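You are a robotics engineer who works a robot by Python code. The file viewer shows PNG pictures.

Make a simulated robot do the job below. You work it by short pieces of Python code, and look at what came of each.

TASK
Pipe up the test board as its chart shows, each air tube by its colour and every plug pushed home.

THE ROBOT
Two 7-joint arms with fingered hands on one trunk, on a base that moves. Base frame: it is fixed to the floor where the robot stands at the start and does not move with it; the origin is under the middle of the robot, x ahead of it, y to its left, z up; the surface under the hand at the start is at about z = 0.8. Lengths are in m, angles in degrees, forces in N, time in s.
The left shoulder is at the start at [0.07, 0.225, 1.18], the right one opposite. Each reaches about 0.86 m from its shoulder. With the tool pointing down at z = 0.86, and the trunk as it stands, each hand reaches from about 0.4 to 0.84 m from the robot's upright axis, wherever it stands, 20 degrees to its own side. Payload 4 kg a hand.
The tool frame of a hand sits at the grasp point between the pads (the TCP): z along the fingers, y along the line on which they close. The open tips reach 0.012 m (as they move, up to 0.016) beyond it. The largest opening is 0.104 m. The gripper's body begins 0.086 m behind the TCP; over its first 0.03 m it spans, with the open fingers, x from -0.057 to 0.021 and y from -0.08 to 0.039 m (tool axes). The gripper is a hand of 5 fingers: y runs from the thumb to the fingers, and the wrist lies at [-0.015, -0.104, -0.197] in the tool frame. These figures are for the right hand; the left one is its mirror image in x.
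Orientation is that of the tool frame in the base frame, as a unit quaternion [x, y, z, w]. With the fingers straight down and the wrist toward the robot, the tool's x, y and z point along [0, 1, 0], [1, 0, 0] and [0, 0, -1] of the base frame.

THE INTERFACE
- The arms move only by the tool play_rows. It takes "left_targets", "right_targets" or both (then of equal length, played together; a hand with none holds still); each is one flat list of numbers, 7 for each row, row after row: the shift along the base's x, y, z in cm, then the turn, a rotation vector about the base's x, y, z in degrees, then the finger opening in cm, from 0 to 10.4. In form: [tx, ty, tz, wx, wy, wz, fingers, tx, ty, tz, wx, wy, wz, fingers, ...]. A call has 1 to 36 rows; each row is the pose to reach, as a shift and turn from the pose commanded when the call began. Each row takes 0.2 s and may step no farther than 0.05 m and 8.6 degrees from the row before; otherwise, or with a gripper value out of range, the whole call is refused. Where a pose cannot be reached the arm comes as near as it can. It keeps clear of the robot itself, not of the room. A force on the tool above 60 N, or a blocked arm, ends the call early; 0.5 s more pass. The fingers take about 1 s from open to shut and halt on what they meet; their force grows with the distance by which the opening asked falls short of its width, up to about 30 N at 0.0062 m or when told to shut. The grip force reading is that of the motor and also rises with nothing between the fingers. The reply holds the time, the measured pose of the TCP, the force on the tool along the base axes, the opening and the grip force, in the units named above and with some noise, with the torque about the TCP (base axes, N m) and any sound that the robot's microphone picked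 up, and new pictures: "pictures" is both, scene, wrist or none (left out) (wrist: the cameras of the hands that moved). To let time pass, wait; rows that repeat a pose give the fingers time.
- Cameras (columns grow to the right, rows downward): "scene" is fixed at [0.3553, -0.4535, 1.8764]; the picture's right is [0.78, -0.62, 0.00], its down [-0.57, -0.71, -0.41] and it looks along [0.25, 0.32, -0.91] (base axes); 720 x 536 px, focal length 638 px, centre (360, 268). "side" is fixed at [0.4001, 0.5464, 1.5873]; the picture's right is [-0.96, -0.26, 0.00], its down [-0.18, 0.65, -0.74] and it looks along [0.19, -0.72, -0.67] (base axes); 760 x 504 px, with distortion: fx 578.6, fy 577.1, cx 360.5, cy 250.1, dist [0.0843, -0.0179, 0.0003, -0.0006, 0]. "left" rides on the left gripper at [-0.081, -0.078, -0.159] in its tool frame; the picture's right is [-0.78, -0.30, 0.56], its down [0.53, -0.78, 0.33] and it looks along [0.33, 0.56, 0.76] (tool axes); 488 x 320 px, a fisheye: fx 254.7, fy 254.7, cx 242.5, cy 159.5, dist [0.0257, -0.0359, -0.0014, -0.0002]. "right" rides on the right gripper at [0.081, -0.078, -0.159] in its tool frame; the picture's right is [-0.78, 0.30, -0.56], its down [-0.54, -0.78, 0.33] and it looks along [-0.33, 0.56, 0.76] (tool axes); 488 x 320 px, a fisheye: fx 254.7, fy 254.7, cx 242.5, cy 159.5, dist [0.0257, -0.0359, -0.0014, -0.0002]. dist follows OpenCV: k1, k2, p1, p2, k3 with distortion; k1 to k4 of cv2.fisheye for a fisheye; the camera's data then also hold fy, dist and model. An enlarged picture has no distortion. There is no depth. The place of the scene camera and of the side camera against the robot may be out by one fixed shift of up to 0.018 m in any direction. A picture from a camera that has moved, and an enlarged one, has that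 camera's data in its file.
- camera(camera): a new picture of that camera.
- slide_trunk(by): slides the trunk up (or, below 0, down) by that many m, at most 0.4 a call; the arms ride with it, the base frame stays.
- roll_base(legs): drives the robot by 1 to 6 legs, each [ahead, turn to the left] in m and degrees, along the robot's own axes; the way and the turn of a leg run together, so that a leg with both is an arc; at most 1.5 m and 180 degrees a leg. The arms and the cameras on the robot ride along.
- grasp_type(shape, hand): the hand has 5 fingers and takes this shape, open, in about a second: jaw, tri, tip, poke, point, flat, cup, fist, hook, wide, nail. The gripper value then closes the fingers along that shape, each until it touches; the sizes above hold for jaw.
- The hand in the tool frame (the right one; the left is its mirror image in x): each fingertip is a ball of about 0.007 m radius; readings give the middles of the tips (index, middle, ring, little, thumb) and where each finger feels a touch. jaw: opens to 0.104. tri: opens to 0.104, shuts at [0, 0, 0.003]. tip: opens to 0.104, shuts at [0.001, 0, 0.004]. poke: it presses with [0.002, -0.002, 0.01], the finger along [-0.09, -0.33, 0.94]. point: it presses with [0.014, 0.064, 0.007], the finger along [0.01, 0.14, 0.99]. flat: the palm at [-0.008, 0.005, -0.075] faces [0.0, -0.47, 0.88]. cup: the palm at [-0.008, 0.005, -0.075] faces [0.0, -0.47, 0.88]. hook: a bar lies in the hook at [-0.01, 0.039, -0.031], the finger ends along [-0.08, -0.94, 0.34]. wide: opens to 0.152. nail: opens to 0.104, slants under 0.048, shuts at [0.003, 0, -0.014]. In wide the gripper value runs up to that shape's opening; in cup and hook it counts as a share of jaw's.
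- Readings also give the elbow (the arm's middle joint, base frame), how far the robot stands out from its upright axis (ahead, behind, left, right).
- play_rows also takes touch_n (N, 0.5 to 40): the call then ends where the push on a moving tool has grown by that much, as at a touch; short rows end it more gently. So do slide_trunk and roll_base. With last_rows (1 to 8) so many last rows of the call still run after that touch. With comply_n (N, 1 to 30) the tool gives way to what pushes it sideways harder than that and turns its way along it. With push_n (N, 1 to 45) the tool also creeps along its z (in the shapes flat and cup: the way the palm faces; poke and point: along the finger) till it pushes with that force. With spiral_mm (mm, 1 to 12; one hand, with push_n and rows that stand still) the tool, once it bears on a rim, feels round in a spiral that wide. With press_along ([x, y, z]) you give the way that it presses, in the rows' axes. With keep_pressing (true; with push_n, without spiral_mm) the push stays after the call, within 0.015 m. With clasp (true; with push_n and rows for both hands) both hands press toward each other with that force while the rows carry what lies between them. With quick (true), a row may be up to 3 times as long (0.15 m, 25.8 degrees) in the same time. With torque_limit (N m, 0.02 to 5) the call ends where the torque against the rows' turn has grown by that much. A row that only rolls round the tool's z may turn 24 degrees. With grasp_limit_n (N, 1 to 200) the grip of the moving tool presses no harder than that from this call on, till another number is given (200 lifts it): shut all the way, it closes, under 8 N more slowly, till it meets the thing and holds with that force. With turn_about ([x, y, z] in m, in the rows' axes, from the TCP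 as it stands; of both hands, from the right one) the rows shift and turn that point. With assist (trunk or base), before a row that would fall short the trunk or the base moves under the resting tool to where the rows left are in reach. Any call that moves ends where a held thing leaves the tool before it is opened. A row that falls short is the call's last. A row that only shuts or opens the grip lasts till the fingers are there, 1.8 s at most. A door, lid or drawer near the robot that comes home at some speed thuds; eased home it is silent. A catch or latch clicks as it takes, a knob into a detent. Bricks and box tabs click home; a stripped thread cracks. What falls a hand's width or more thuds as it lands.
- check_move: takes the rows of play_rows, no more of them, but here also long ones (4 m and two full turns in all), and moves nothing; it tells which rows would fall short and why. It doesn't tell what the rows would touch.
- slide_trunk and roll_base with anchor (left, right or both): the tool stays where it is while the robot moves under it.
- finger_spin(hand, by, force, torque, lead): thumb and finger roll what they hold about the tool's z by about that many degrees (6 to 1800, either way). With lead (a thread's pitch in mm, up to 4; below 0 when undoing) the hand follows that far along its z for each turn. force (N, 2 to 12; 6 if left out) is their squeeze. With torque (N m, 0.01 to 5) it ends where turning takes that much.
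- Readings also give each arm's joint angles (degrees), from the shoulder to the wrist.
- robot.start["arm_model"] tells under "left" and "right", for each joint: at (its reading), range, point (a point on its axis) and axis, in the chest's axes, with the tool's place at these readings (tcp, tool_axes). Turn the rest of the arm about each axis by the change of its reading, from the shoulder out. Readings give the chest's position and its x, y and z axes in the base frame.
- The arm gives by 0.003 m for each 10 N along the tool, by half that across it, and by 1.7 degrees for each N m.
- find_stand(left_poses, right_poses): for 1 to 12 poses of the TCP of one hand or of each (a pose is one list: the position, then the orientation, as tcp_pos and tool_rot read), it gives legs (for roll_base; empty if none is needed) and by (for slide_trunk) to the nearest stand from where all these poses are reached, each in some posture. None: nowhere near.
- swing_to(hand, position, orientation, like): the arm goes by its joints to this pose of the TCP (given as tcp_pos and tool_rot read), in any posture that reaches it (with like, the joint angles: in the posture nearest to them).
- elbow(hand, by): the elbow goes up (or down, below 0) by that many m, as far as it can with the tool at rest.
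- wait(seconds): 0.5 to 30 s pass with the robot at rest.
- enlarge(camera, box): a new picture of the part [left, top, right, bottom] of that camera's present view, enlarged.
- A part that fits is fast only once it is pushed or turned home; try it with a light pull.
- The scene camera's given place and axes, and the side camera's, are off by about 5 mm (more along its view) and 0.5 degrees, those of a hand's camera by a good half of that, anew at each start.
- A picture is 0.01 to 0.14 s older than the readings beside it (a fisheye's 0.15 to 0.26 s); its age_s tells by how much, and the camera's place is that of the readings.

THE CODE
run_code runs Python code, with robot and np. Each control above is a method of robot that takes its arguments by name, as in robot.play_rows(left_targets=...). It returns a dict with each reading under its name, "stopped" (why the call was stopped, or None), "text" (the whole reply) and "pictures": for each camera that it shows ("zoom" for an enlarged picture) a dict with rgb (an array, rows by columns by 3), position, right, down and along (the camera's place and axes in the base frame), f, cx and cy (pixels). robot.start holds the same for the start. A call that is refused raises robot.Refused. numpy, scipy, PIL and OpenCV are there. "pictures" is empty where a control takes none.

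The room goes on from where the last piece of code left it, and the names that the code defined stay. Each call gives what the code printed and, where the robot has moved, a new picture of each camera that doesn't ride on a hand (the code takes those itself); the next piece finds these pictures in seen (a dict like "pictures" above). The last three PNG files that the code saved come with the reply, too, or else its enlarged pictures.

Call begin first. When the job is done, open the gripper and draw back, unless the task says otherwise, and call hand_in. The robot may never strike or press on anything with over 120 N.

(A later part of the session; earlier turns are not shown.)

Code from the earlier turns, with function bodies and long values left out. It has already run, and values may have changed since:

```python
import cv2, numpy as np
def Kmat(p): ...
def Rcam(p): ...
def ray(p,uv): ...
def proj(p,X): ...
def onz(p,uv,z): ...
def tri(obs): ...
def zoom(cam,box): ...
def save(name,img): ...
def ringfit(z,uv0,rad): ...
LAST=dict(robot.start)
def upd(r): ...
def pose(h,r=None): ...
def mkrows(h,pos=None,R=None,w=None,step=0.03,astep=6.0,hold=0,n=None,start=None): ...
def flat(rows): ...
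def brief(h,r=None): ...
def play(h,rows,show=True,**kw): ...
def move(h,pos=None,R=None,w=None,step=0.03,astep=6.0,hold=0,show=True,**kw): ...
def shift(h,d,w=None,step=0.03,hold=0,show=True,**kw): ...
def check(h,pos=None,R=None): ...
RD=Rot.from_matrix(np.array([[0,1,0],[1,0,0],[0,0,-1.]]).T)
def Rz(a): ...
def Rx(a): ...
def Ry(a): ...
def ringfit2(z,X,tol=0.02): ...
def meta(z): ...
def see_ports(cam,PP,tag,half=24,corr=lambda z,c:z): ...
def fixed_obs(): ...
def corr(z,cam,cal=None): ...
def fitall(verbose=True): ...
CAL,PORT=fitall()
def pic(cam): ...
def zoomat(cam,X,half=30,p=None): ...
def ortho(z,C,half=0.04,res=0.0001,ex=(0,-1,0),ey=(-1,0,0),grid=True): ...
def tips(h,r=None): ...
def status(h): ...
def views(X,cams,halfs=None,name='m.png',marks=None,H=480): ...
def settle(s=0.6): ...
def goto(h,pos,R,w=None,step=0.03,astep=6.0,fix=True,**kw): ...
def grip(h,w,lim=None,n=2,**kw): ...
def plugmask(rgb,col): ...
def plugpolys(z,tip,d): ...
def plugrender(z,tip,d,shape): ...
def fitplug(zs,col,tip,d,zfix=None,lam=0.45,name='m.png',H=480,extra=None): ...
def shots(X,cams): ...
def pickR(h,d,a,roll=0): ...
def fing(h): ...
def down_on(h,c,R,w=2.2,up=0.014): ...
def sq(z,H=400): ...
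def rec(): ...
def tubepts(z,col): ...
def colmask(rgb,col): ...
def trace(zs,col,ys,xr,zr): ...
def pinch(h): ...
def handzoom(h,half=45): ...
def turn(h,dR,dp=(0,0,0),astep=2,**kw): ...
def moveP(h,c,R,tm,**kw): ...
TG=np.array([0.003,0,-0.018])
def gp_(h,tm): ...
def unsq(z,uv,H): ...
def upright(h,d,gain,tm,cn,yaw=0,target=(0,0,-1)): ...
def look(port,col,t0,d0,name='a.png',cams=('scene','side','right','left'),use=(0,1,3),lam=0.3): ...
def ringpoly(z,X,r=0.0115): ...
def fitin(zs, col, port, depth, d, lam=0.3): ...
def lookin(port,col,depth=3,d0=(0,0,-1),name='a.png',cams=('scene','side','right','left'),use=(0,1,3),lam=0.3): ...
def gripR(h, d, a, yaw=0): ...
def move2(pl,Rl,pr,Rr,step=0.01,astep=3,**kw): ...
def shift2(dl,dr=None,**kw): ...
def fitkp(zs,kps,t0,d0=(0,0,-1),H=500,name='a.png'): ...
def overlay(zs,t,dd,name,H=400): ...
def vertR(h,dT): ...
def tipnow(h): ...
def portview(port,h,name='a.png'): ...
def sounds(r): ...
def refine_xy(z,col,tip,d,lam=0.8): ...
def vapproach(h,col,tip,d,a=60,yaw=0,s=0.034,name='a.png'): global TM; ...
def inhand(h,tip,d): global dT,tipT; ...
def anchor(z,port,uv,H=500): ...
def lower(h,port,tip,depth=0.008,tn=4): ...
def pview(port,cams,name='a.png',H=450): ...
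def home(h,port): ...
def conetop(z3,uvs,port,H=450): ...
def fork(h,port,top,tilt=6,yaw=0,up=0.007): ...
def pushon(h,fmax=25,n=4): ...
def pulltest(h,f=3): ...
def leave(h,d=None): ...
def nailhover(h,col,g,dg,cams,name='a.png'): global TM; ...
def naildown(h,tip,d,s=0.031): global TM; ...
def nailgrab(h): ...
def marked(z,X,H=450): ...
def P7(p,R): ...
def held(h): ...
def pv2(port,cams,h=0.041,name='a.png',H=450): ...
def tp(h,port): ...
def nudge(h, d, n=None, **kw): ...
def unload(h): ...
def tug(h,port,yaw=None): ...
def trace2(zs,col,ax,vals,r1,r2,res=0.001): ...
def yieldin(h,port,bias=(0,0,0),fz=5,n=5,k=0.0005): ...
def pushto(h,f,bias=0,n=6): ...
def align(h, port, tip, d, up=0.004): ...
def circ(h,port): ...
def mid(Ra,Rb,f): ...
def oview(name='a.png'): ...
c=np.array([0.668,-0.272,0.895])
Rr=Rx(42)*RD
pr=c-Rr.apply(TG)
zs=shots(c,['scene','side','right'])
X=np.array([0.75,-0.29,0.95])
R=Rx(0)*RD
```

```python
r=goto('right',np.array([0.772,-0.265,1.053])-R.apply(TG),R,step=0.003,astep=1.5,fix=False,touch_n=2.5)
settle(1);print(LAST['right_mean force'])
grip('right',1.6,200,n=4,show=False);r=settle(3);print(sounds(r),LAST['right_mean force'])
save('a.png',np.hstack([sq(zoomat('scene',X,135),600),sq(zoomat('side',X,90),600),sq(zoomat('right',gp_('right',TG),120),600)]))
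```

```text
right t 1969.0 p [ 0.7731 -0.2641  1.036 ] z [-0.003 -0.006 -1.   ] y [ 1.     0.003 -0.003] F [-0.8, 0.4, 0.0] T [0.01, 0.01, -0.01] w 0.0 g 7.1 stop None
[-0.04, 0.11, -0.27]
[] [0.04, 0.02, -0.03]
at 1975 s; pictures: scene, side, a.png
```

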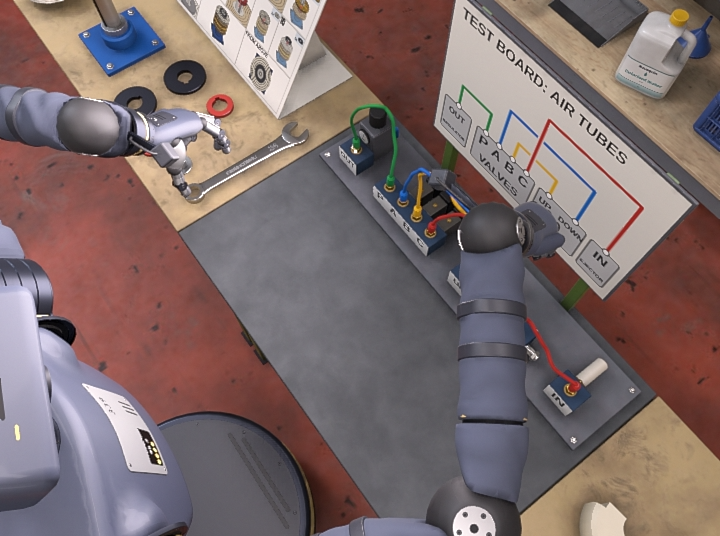

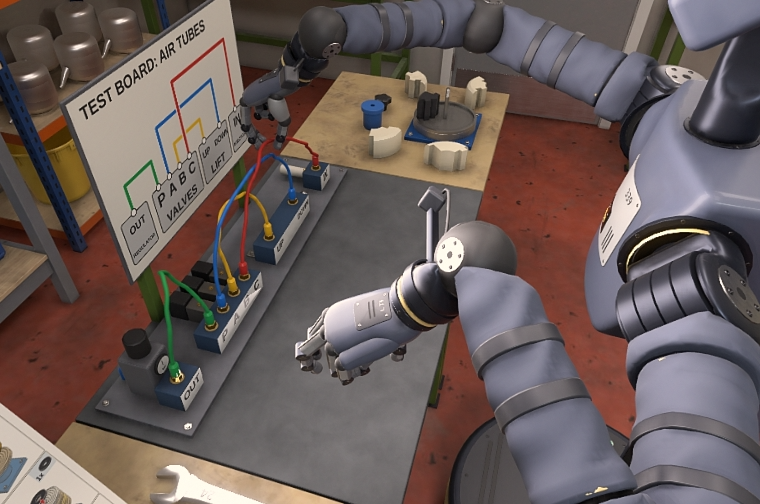

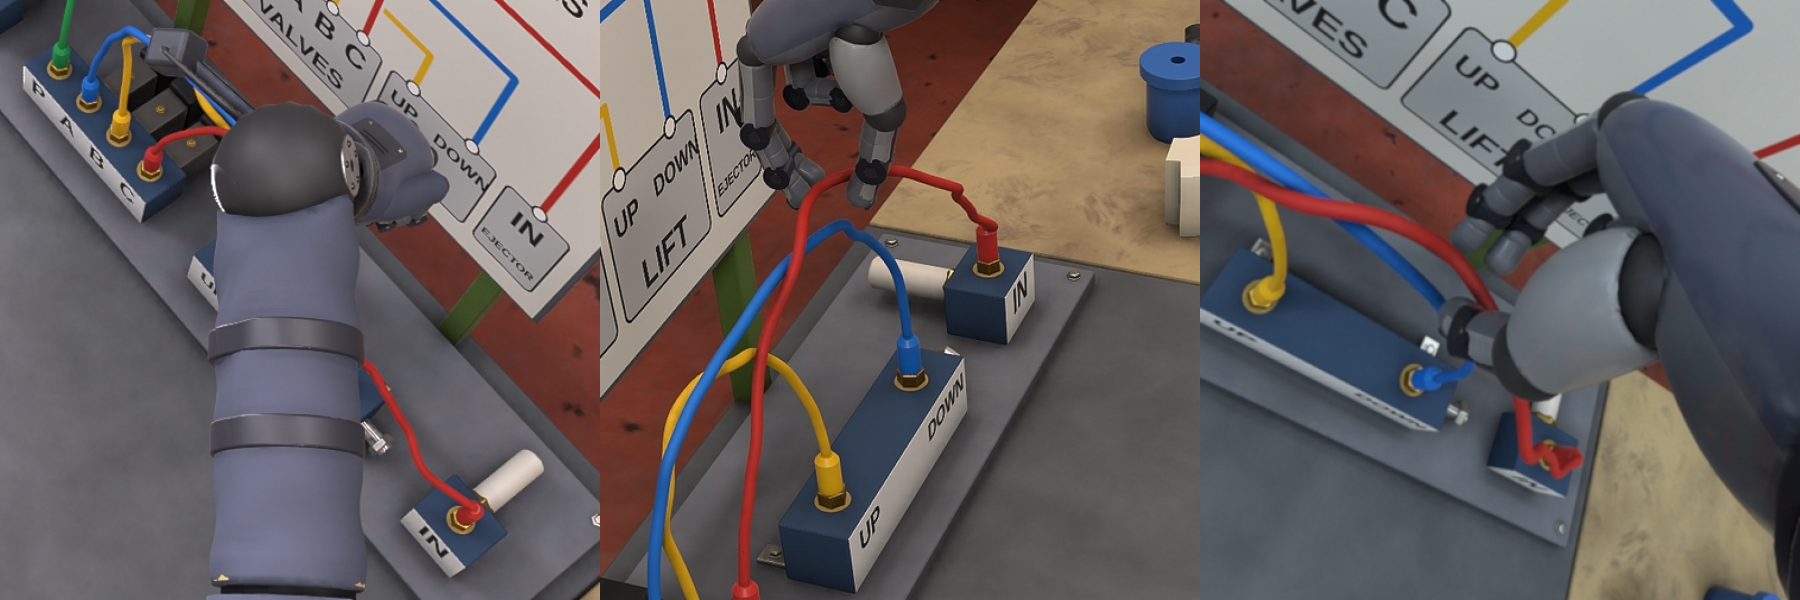

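```python
grip('right',3.5,200,n=4,show=False);settle(2)
shift('right',[0,0,0.06],step=0.005,show=False)
r=settle(4);print(sounds(r))
shift('right',[-0.14,-0.05,0.02],step=0.015,show=False)
goto('right',np.array([0.50,-0.45,1.08]),Rx(15)*RD,w=8,step=0.025,astep=5,fix=False)
z0=zoomat('side',X,90)
r=settle(20);print(sounds(r))
save('a.png',np.hstack([sq(zoomat('scene',X,135),600),sq(z0,600),sq(zoomat('side',X,90),600)]))
```

```text
[]
right t 1990.2 p [ 0.5005 -0.4499  1.0786] z [ 0.     0.258 -0.966] y [1. 0. 0.] F [-0.3, 0.8, -0.7] T [-0.03, -0.04, 0.01] w 0.0786 g 0.1 stop None
[]
at 2010 s; pictures: scene, side, a.png
```

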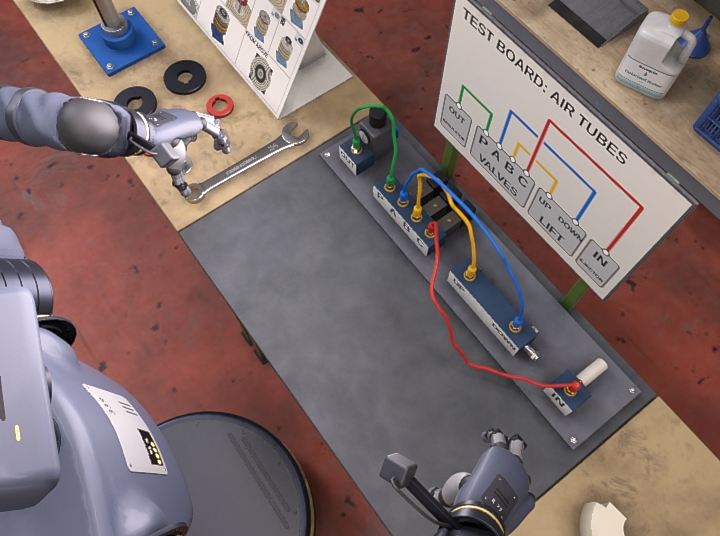

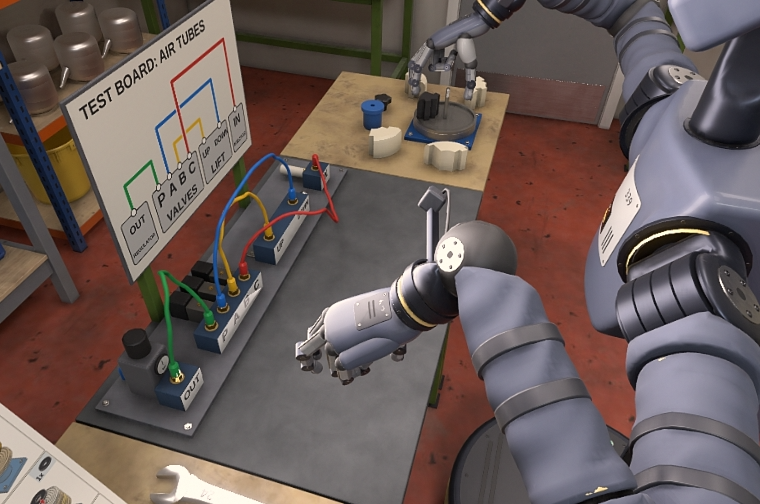

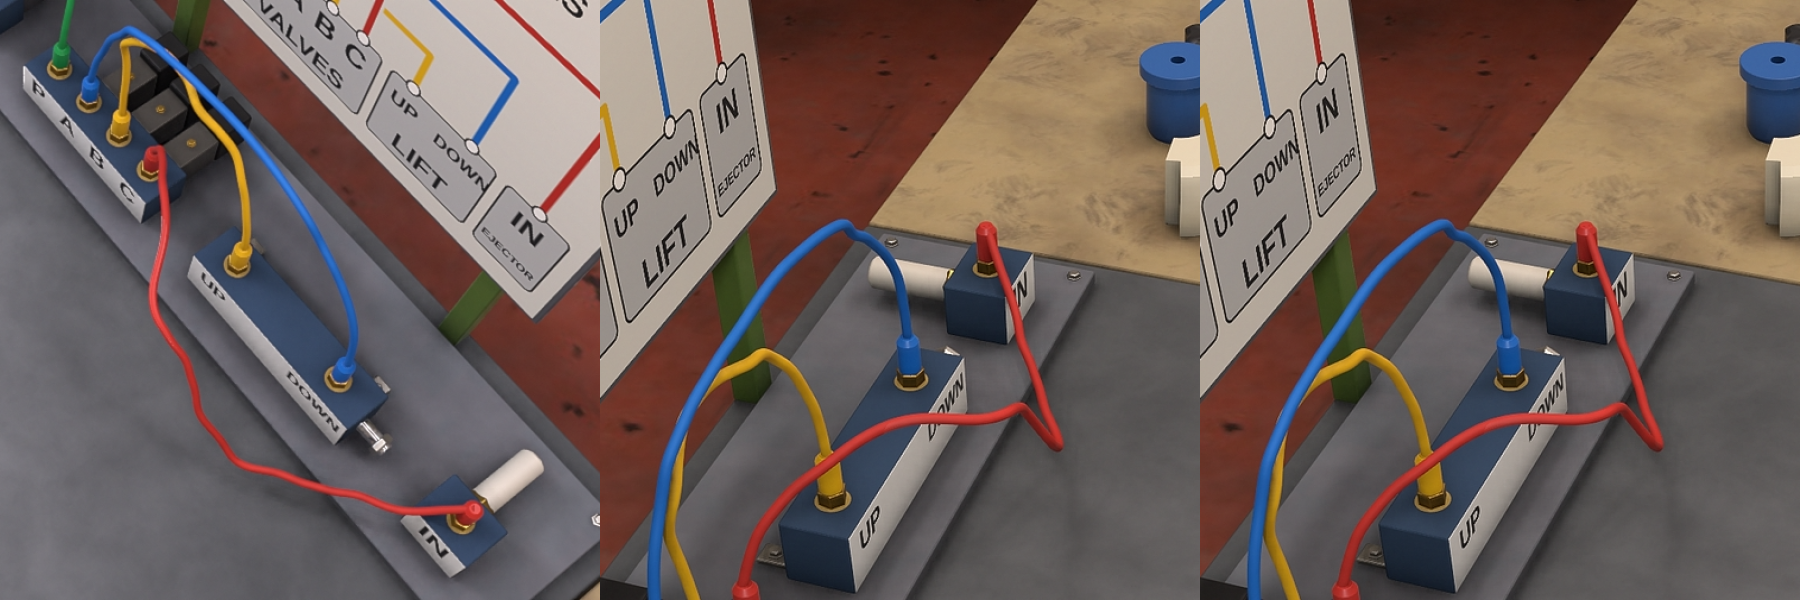

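```python
t=[]
for k in ['OUT','P','A','B','C','UP','DOWN','IN']:
    z=zoomat('side',PORT[k]+[0,0,0.016],int(np.clip(16/np.linalg.norm(PORT[k]-np.array([0.4,0.546,1.587])),10,20)))
    im=np.ascontiguousarray(marked(z,PORT[k]+[0,0,0.034],400));cv2.putText(im,k,(8,30),0,1,(255,255,255),2);t.append(im)
save('side.png',np.vstack([np.hstack(t[:4]),np.hstack(t[4:])]))
st=robot.start['pictures']
save('cmp.png',np.hstack([st['scene']['rgb'],pic('scene')['rgb']]))
if 'side' in st: save('cmp2.png',np.hstack([st['side']['rgb'],robot.camera(camera='side')['pictures']['side']['rgb']]))
brief('left');brief('right')
```

```text
left t 2010.2 p [0.5007 0.1396 1.0307] z [ 0.058 -0.161 -0.985] y [ 0.938  0.348 -0.002] F [0.0, 0.7, -0.1] T [0.01, -0.04, 0.03] w 0.0802 g 0.1 stop None
right t 2010.2 p [ 0.5004 -0.45    1.0787] z [ 0.     0.258 -0.966] y [1. 0. 0.] F [-0.1, 0.5, -0.1] T [-0.02, 0.0, 0.02] w 0.0786 g 0.1 stop None
at 2010 s; pictures: side.png, cmp.png, cmp2.png
```

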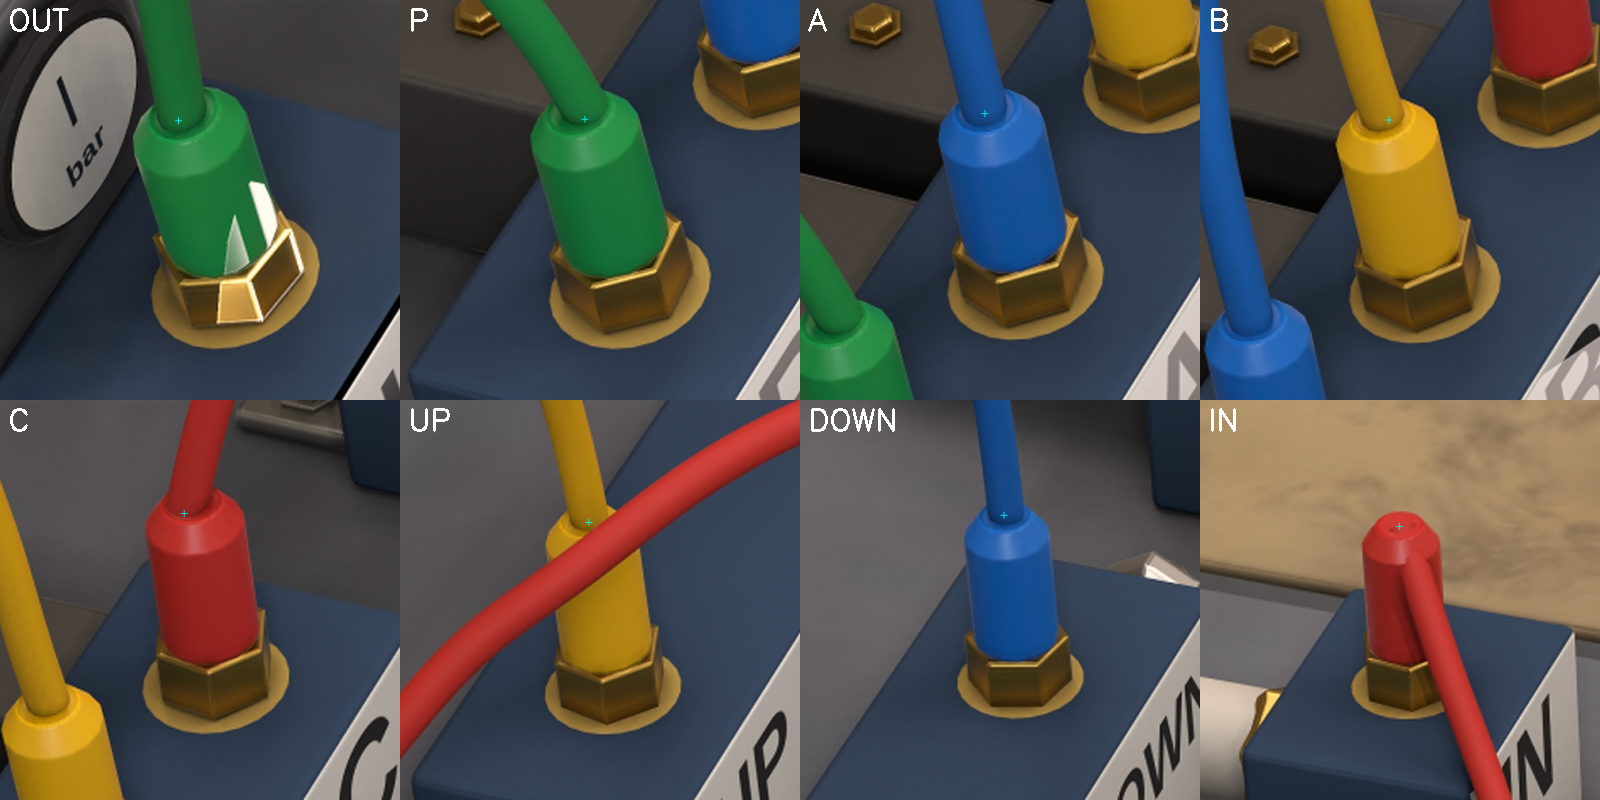

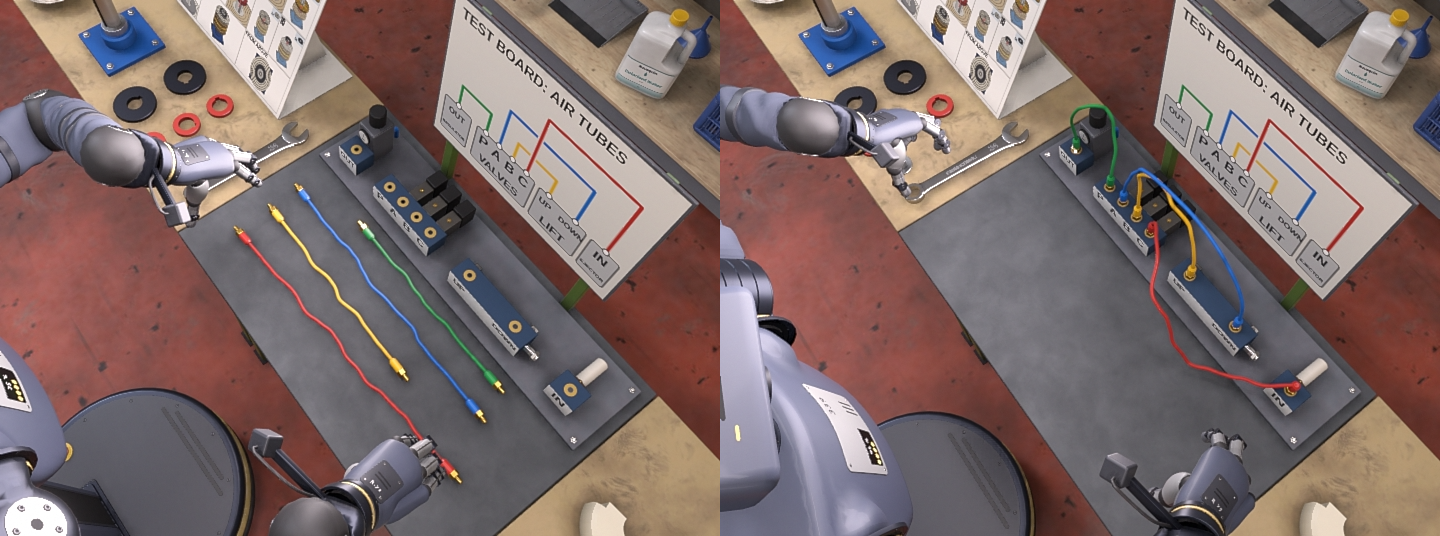

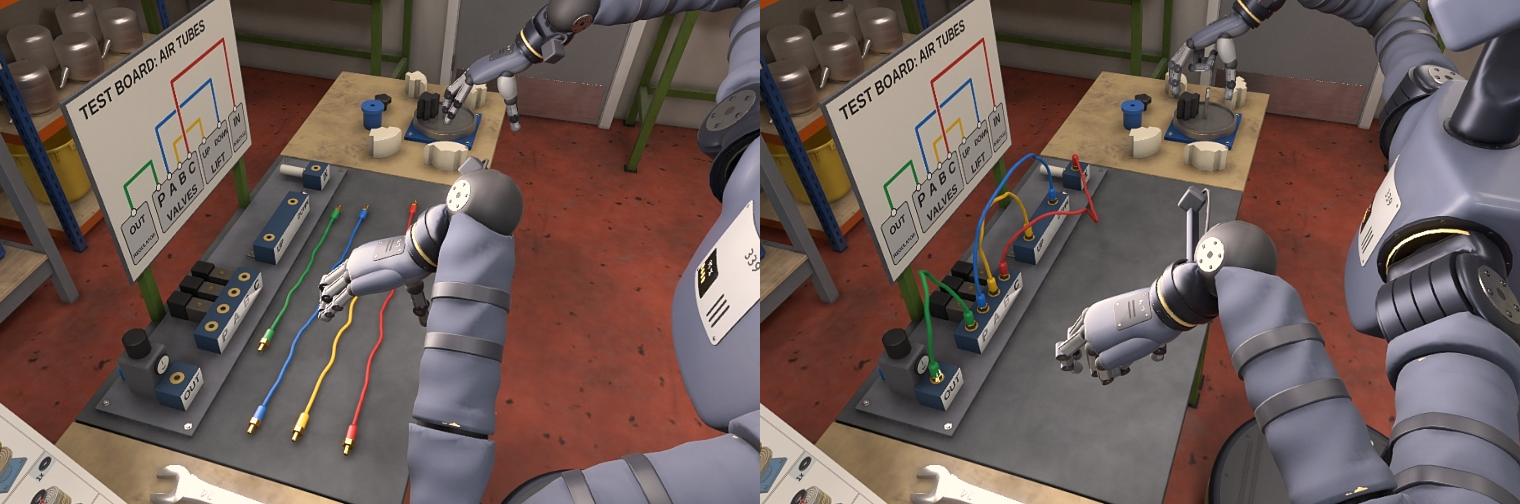

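Request:
hand_in()

```text
Handed in.
```

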